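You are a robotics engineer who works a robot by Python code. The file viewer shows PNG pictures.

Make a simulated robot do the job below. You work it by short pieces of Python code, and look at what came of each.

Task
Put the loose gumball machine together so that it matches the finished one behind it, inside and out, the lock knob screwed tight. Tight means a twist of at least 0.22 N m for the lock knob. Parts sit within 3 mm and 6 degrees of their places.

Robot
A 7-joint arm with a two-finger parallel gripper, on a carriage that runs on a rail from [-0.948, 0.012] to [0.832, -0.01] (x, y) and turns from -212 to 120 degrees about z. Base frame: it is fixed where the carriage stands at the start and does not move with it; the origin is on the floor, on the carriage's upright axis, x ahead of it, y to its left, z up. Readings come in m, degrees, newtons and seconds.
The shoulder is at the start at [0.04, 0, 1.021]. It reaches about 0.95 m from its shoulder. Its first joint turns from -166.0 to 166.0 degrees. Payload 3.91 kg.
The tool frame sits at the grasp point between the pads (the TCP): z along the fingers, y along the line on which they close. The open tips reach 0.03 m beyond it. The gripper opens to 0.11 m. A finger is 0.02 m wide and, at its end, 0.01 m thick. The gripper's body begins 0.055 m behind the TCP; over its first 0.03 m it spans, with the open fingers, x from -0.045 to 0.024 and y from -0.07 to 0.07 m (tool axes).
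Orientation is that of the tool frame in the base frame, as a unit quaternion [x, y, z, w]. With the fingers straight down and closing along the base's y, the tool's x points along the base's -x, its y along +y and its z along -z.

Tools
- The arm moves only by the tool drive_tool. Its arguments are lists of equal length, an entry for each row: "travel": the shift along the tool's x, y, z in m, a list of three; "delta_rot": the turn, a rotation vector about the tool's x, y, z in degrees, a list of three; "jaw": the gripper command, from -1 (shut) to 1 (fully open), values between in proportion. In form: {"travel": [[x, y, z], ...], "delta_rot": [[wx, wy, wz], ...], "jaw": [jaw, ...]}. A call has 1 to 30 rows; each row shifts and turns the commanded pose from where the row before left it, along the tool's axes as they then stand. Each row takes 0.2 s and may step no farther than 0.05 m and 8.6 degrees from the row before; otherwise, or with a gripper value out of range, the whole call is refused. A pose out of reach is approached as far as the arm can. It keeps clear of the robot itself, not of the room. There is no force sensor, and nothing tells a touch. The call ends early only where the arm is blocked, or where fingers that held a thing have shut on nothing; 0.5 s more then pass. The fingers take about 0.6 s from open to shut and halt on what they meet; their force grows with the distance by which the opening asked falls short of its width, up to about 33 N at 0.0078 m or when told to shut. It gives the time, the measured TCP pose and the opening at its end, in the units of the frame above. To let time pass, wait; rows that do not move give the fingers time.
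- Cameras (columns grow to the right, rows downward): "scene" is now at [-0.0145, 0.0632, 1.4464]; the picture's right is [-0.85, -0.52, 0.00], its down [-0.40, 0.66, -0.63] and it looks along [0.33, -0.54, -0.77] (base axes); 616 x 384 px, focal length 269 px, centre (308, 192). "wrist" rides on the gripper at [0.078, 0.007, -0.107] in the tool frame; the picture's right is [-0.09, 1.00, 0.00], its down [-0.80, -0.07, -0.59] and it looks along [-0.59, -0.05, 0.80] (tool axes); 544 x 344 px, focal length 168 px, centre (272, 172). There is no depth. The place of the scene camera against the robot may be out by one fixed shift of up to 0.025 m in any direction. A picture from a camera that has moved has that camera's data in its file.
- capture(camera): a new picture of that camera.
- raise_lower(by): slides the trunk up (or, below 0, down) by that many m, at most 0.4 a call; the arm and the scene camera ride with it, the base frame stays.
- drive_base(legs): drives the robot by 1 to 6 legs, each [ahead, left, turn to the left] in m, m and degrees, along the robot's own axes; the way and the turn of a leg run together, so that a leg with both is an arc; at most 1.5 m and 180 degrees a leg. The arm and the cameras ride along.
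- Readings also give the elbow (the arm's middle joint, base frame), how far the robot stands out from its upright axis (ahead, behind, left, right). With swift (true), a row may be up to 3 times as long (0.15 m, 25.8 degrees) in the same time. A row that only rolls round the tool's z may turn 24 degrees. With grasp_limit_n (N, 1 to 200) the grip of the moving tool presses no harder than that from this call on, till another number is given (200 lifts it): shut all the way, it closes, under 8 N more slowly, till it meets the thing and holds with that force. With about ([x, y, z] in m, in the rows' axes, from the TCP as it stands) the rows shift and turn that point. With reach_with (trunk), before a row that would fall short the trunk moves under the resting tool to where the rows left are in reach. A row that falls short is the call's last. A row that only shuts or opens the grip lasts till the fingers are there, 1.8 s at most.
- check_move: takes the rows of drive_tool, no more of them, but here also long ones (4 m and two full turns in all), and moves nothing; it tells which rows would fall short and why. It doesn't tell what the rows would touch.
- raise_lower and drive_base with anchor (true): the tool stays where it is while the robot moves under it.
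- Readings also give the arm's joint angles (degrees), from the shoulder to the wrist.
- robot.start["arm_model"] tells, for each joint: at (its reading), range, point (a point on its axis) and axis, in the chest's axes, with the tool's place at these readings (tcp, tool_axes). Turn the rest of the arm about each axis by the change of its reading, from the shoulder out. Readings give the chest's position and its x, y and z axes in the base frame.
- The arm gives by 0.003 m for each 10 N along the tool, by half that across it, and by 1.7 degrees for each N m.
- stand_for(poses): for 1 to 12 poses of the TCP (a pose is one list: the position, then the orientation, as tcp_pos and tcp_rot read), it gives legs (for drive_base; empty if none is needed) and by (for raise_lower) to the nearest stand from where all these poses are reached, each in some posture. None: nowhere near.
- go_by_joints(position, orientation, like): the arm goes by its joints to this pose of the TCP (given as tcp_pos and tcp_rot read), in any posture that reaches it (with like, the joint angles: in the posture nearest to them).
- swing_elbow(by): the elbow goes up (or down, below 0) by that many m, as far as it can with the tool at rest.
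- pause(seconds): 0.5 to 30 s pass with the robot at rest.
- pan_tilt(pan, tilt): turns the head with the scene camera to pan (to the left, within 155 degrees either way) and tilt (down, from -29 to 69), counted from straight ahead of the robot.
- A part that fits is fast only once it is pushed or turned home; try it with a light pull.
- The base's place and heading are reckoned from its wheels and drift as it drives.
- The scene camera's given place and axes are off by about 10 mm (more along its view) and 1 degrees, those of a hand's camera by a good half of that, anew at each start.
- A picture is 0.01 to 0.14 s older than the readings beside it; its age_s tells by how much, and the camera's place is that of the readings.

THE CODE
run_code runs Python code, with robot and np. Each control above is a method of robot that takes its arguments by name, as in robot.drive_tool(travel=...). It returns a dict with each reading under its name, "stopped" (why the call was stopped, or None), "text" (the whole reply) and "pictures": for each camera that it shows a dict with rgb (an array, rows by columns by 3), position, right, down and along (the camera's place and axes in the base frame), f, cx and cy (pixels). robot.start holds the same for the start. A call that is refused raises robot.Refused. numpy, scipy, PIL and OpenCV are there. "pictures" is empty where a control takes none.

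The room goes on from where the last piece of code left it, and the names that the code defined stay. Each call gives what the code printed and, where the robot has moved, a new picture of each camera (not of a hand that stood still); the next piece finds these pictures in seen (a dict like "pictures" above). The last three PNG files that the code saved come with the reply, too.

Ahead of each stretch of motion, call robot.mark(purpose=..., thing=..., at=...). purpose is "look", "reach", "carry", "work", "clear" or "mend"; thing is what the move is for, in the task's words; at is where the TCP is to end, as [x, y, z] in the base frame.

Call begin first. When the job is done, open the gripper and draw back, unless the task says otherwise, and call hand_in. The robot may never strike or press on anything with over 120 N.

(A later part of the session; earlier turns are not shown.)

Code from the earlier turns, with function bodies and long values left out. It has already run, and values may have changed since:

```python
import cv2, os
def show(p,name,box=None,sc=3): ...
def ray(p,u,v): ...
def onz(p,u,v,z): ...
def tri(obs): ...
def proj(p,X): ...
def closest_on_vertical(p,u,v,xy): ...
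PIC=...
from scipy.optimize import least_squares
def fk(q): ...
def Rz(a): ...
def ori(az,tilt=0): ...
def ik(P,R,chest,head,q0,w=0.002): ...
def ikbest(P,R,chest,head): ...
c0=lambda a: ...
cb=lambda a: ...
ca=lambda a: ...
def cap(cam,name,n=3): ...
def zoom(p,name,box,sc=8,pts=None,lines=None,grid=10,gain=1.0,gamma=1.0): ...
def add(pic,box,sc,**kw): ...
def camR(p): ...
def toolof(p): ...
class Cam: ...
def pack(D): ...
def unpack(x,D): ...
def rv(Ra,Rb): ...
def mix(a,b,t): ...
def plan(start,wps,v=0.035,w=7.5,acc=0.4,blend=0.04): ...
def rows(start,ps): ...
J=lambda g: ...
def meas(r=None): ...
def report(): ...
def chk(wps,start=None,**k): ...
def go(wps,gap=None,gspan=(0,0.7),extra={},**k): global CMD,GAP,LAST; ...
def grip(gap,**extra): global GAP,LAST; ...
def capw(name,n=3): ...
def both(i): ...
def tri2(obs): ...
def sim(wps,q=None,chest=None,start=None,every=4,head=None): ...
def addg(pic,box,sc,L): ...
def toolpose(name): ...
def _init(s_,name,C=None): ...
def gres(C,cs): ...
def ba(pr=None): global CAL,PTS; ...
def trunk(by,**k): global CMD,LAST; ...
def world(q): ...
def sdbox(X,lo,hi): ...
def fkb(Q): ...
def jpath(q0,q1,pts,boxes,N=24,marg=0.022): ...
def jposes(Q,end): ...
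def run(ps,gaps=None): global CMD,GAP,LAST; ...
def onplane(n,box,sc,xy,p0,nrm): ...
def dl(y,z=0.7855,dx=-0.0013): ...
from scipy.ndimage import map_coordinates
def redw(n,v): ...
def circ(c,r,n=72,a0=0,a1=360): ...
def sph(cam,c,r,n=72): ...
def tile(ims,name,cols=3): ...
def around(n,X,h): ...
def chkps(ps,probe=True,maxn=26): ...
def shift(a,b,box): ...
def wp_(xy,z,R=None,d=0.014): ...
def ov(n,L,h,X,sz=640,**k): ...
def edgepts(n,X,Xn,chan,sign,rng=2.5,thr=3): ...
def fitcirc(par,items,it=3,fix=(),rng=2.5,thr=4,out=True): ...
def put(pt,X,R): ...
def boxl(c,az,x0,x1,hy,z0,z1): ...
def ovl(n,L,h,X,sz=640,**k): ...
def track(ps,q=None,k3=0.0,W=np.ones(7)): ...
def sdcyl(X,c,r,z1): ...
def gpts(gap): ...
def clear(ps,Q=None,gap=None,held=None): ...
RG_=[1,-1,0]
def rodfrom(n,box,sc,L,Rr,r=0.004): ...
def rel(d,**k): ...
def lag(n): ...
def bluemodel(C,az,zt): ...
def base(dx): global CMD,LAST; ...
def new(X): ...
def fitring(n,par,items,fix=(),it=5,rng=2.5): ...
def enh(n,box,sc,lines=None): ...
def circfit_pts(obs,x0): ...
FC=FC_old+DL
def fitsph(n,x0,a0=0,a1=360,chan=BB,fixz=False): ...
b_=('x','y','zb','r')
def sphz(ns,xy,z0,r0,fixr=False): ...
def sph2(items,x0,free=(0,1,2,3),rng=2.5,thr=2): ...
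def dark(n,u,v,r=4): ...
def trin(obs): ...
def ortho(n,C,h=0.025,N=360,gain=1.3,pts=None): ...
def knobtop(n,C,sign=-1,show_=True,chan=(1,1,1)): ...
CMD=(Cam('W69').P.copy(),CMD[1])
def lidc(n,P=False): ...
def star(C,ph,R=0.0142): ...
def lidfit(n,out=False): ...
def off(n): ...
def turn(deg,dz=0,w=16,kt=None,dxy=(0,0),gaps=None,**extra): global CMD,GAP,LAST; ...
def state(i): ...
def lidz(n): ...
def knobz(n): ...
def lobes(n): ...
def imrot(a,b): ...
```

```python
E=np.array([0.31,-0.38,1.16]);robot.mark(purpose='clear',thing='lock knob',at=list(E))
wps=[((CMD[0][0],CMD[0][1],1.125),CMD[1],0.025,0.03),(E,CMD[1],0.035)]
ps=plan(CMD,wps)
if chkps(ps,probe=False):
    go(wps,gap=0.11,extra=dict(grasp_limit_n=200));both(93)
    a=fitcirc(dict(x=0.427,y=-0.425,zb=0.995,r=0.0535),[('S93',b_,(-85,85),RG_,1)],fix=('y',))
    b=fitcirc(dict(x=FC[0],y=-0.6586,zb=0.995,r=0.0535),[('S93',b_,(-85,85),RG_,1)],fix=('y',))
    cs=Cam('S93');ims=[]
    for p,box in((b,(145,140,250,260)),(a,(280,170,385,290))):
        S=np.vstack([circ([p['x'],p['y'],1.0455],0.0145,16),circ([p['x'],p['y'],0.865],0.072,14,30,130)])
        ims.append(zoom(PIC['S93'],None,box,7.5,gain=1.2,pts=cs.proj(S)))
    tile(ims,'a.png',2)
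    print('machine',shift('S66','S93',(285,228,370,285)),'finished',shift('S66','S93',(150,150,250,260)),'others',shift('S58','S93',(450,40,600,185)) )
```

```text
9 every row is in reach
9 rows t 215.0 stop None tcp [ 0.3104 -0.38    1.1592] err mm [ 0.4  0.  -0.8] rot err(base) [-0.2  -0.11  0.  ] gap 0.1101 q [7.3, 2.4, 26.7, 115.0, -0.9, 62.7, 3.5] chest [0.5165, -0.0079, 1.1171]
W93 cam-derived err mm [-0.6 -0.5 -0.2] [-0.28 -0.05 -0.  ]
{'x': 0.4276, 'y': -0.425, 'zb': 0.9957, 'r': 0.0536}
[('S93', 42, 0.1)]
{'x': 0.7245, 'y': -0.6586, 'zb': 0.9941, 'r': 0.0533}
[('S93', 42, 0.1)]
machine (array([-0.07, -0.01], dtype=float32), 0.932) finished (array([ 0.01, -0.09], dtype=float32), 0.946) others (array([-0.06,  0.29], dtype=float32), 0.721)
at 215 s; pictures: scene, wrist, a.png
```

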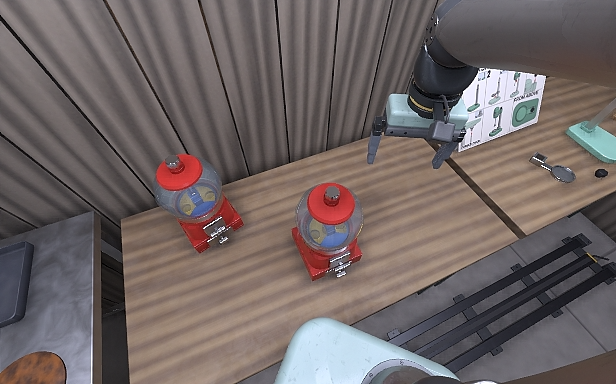

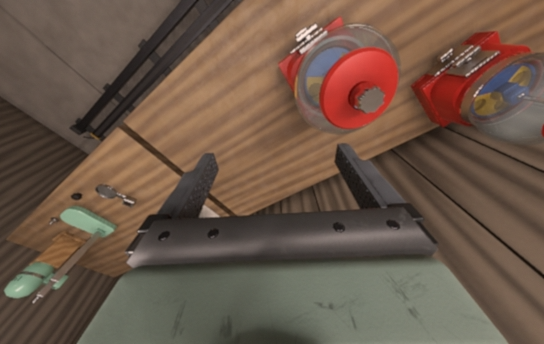

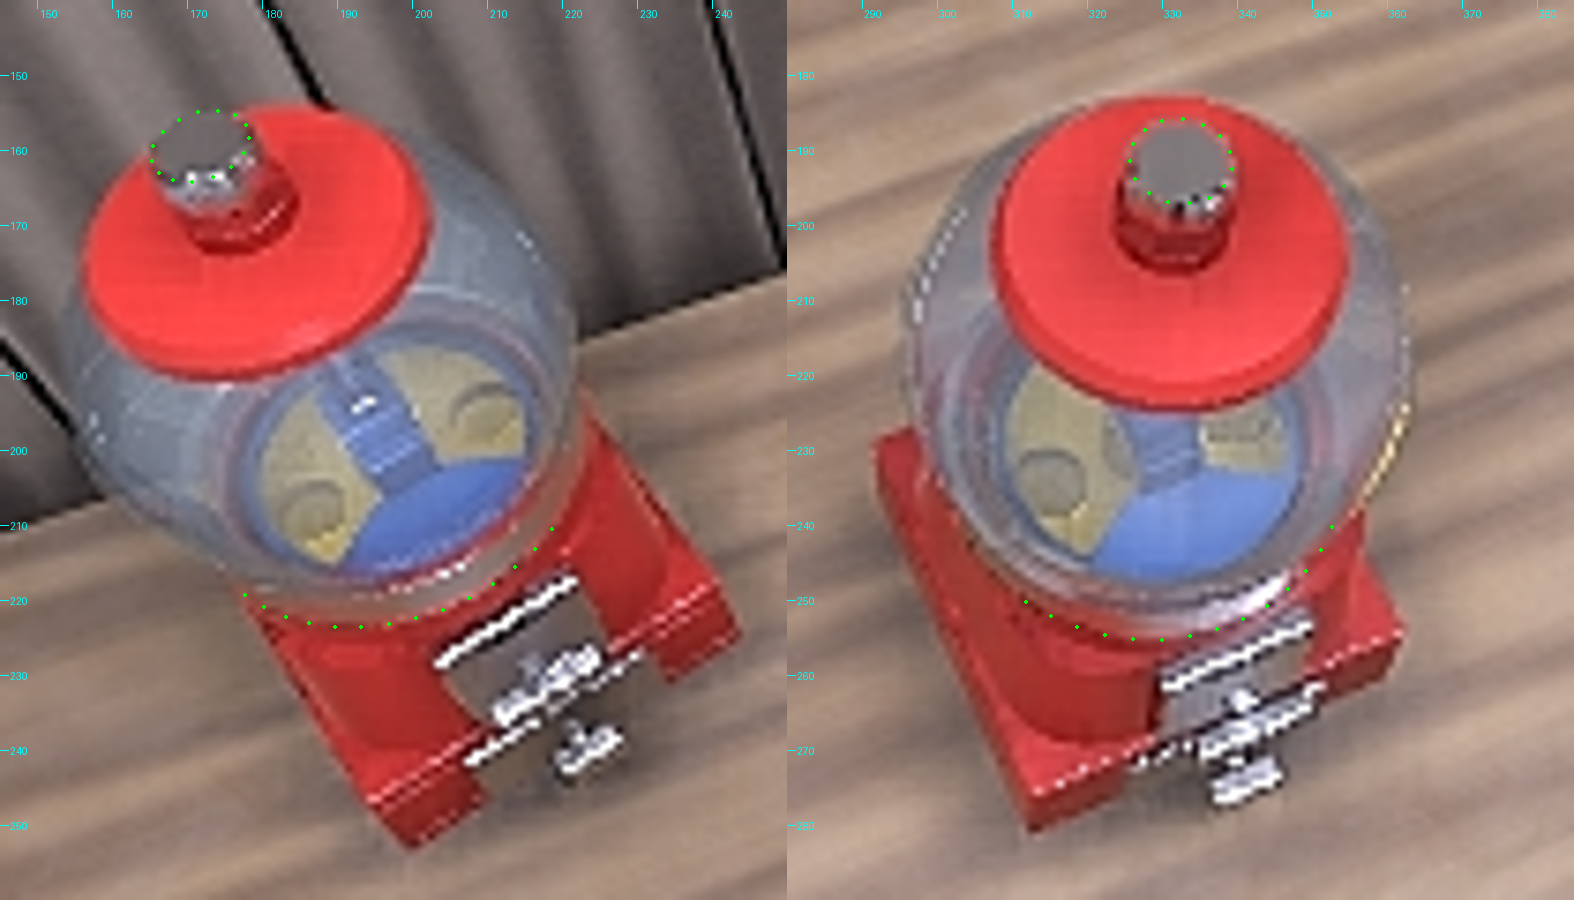

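```python
for n in('S41','S53','S66'):
    print(n,'drawer',shift(n,'S93',(332,269,350,281)),'foot',shift(n,'S93',(295,250,325,285)))
tile([zoom(PIC['S41'],None,(305,245,370,290),11),zoom(PIC['S93'],None,(305,245,370,290),11),zoom(PIC['W93'],None,(270,5,410,140),5),zoom(PIC['W93'],None,(404,15,544,150),5)],'a.png',2)
```

```text
Traceback (most recent call last):
  File "code124", line 2, in <module>
    print(n,'drawer',shift(n,'S93',(332,269,350,281)),'foot',shift(n,'S93',(295,250,325,285)))
                     ~~~~~^^^^^^^^^^^^^^^^^^^^^^^^^^^
  File "code41", line 4, in shift
    cc,M=cv2.findTransformECC(A,B,np.eye(2,3,dtype=np.float32),cv2.MOTION_TRANSLATION,(3,100,1e-6),None,1);return M[:,2].round(2),round(cc,3)
         ~~~~~~~~~~~~~~~~~~~~^^^^^^^^^^^^^^^^^^^^^^^^^^^^^^^^^^^^^^^^^^^^^^^^^^^^^^^^^^^^^^^^^^^^^^^^^^^^^
cv2.error: OpenCV(4.12.0) /io/opencv/modules/video/src/ecc.cpp:589: error: (-7:Iterations do not converge) The algorithm stopped before its convergence. The correlation is going to be minimized. Images may be uncorrelated or non-overlapped in function 'findTransformECC'
at 215 s; pictures: none, as the robot has not moved
```

```python
for n in('S43','S53','S66'):
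    try: print(n,'drawer',shift(n,'S93',(332,269,350,281)),'foot',shift(n,'S93',(295,250,325,285)))
    except Exception as e: print(n,'no match')
tile([zoom(PIC['S43'],None,(305,245,370,290),11),zoom(PIC['S93'],None,(305,245,370,290),11),zoom(PIC['W93'],None,(270,5,410,140),5),zoom(PIC['W93'],None,(404,15,544,150),5)],'a.png',2)
```

```text
S43 drawer (array([-0.15,  0.  ], dtype=float32), 0.873) foot (array([ 0.09, -0.25], dtype=float32), 0.864)
S53 drawer (array([ 0.06, -0.18], dtype=float32), 0.815) foot (array([-0.05, -0.13], dtype=float32), 0.909)
S66 drawer (array([-0.05,  0.04], dtype=float32), 0.933) foot (array([-0.06, -0.15], dtype=float32), 0.951)
at 215 s; pictures: a.png
```

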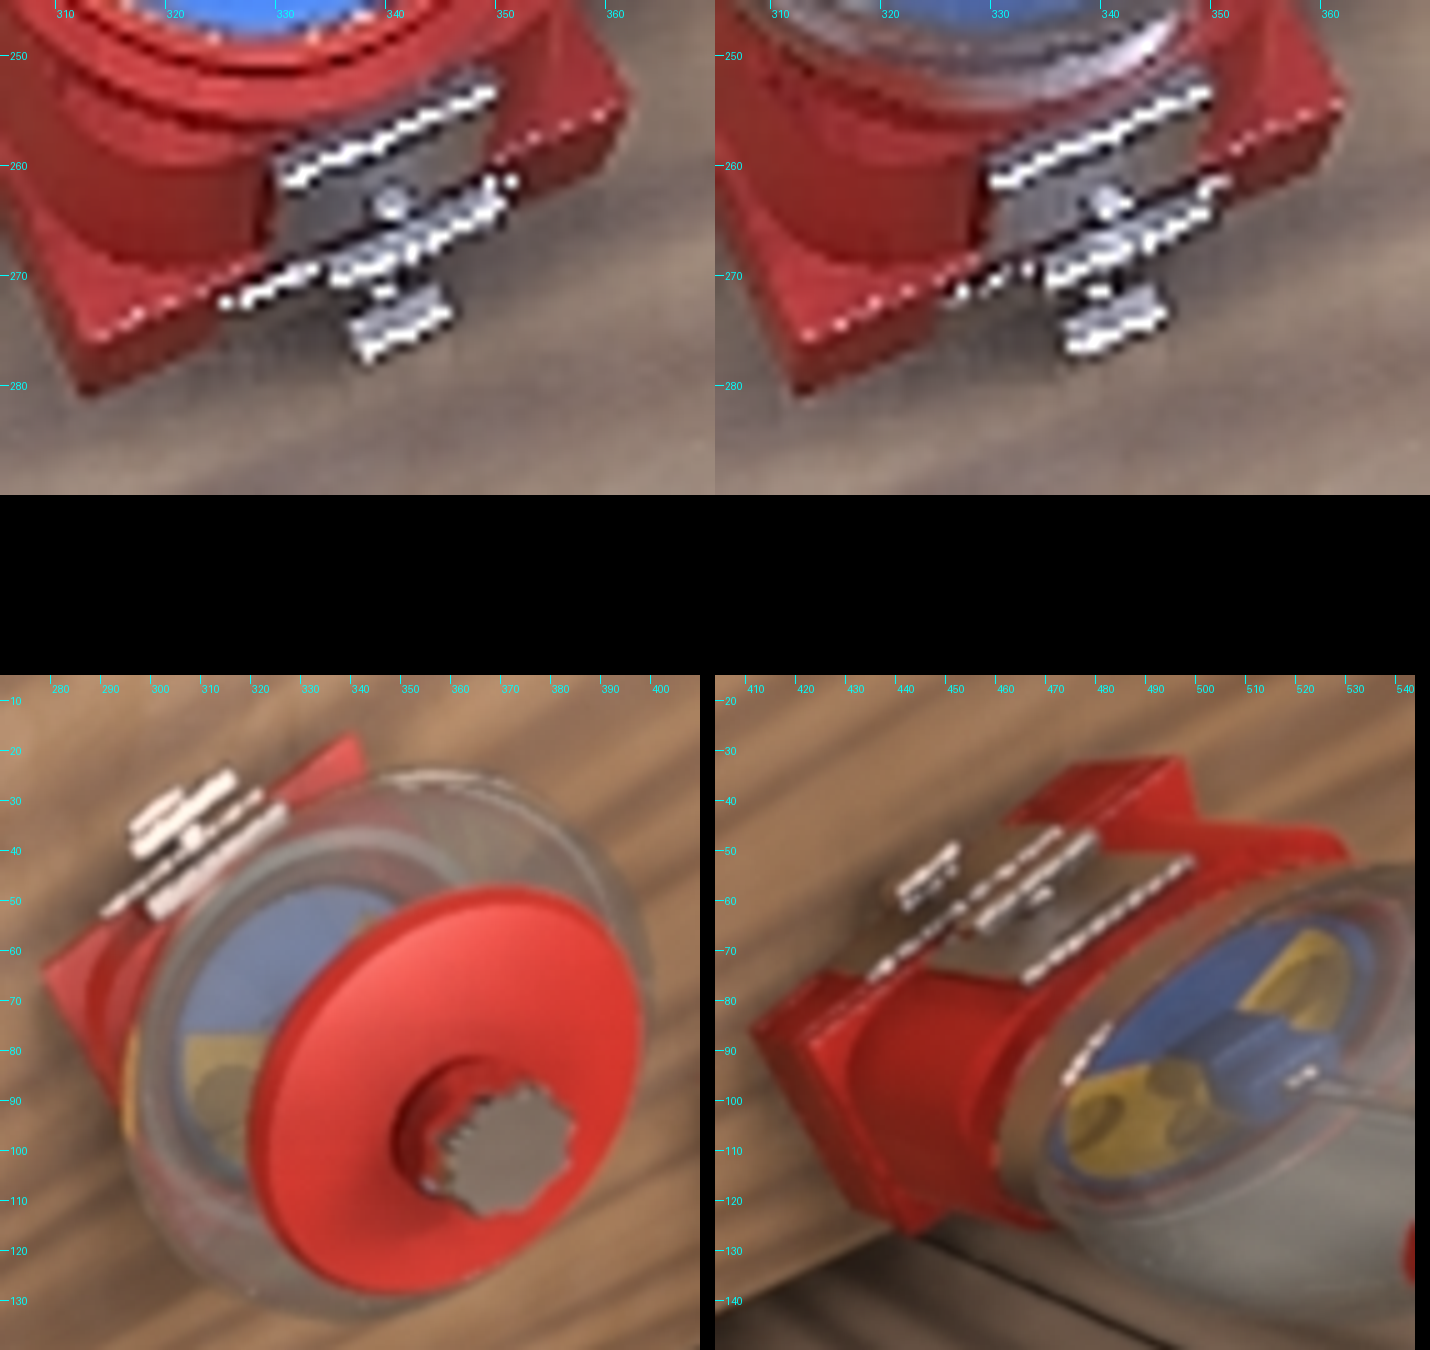

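Request:
hand_in()

```text
Handed in.
```

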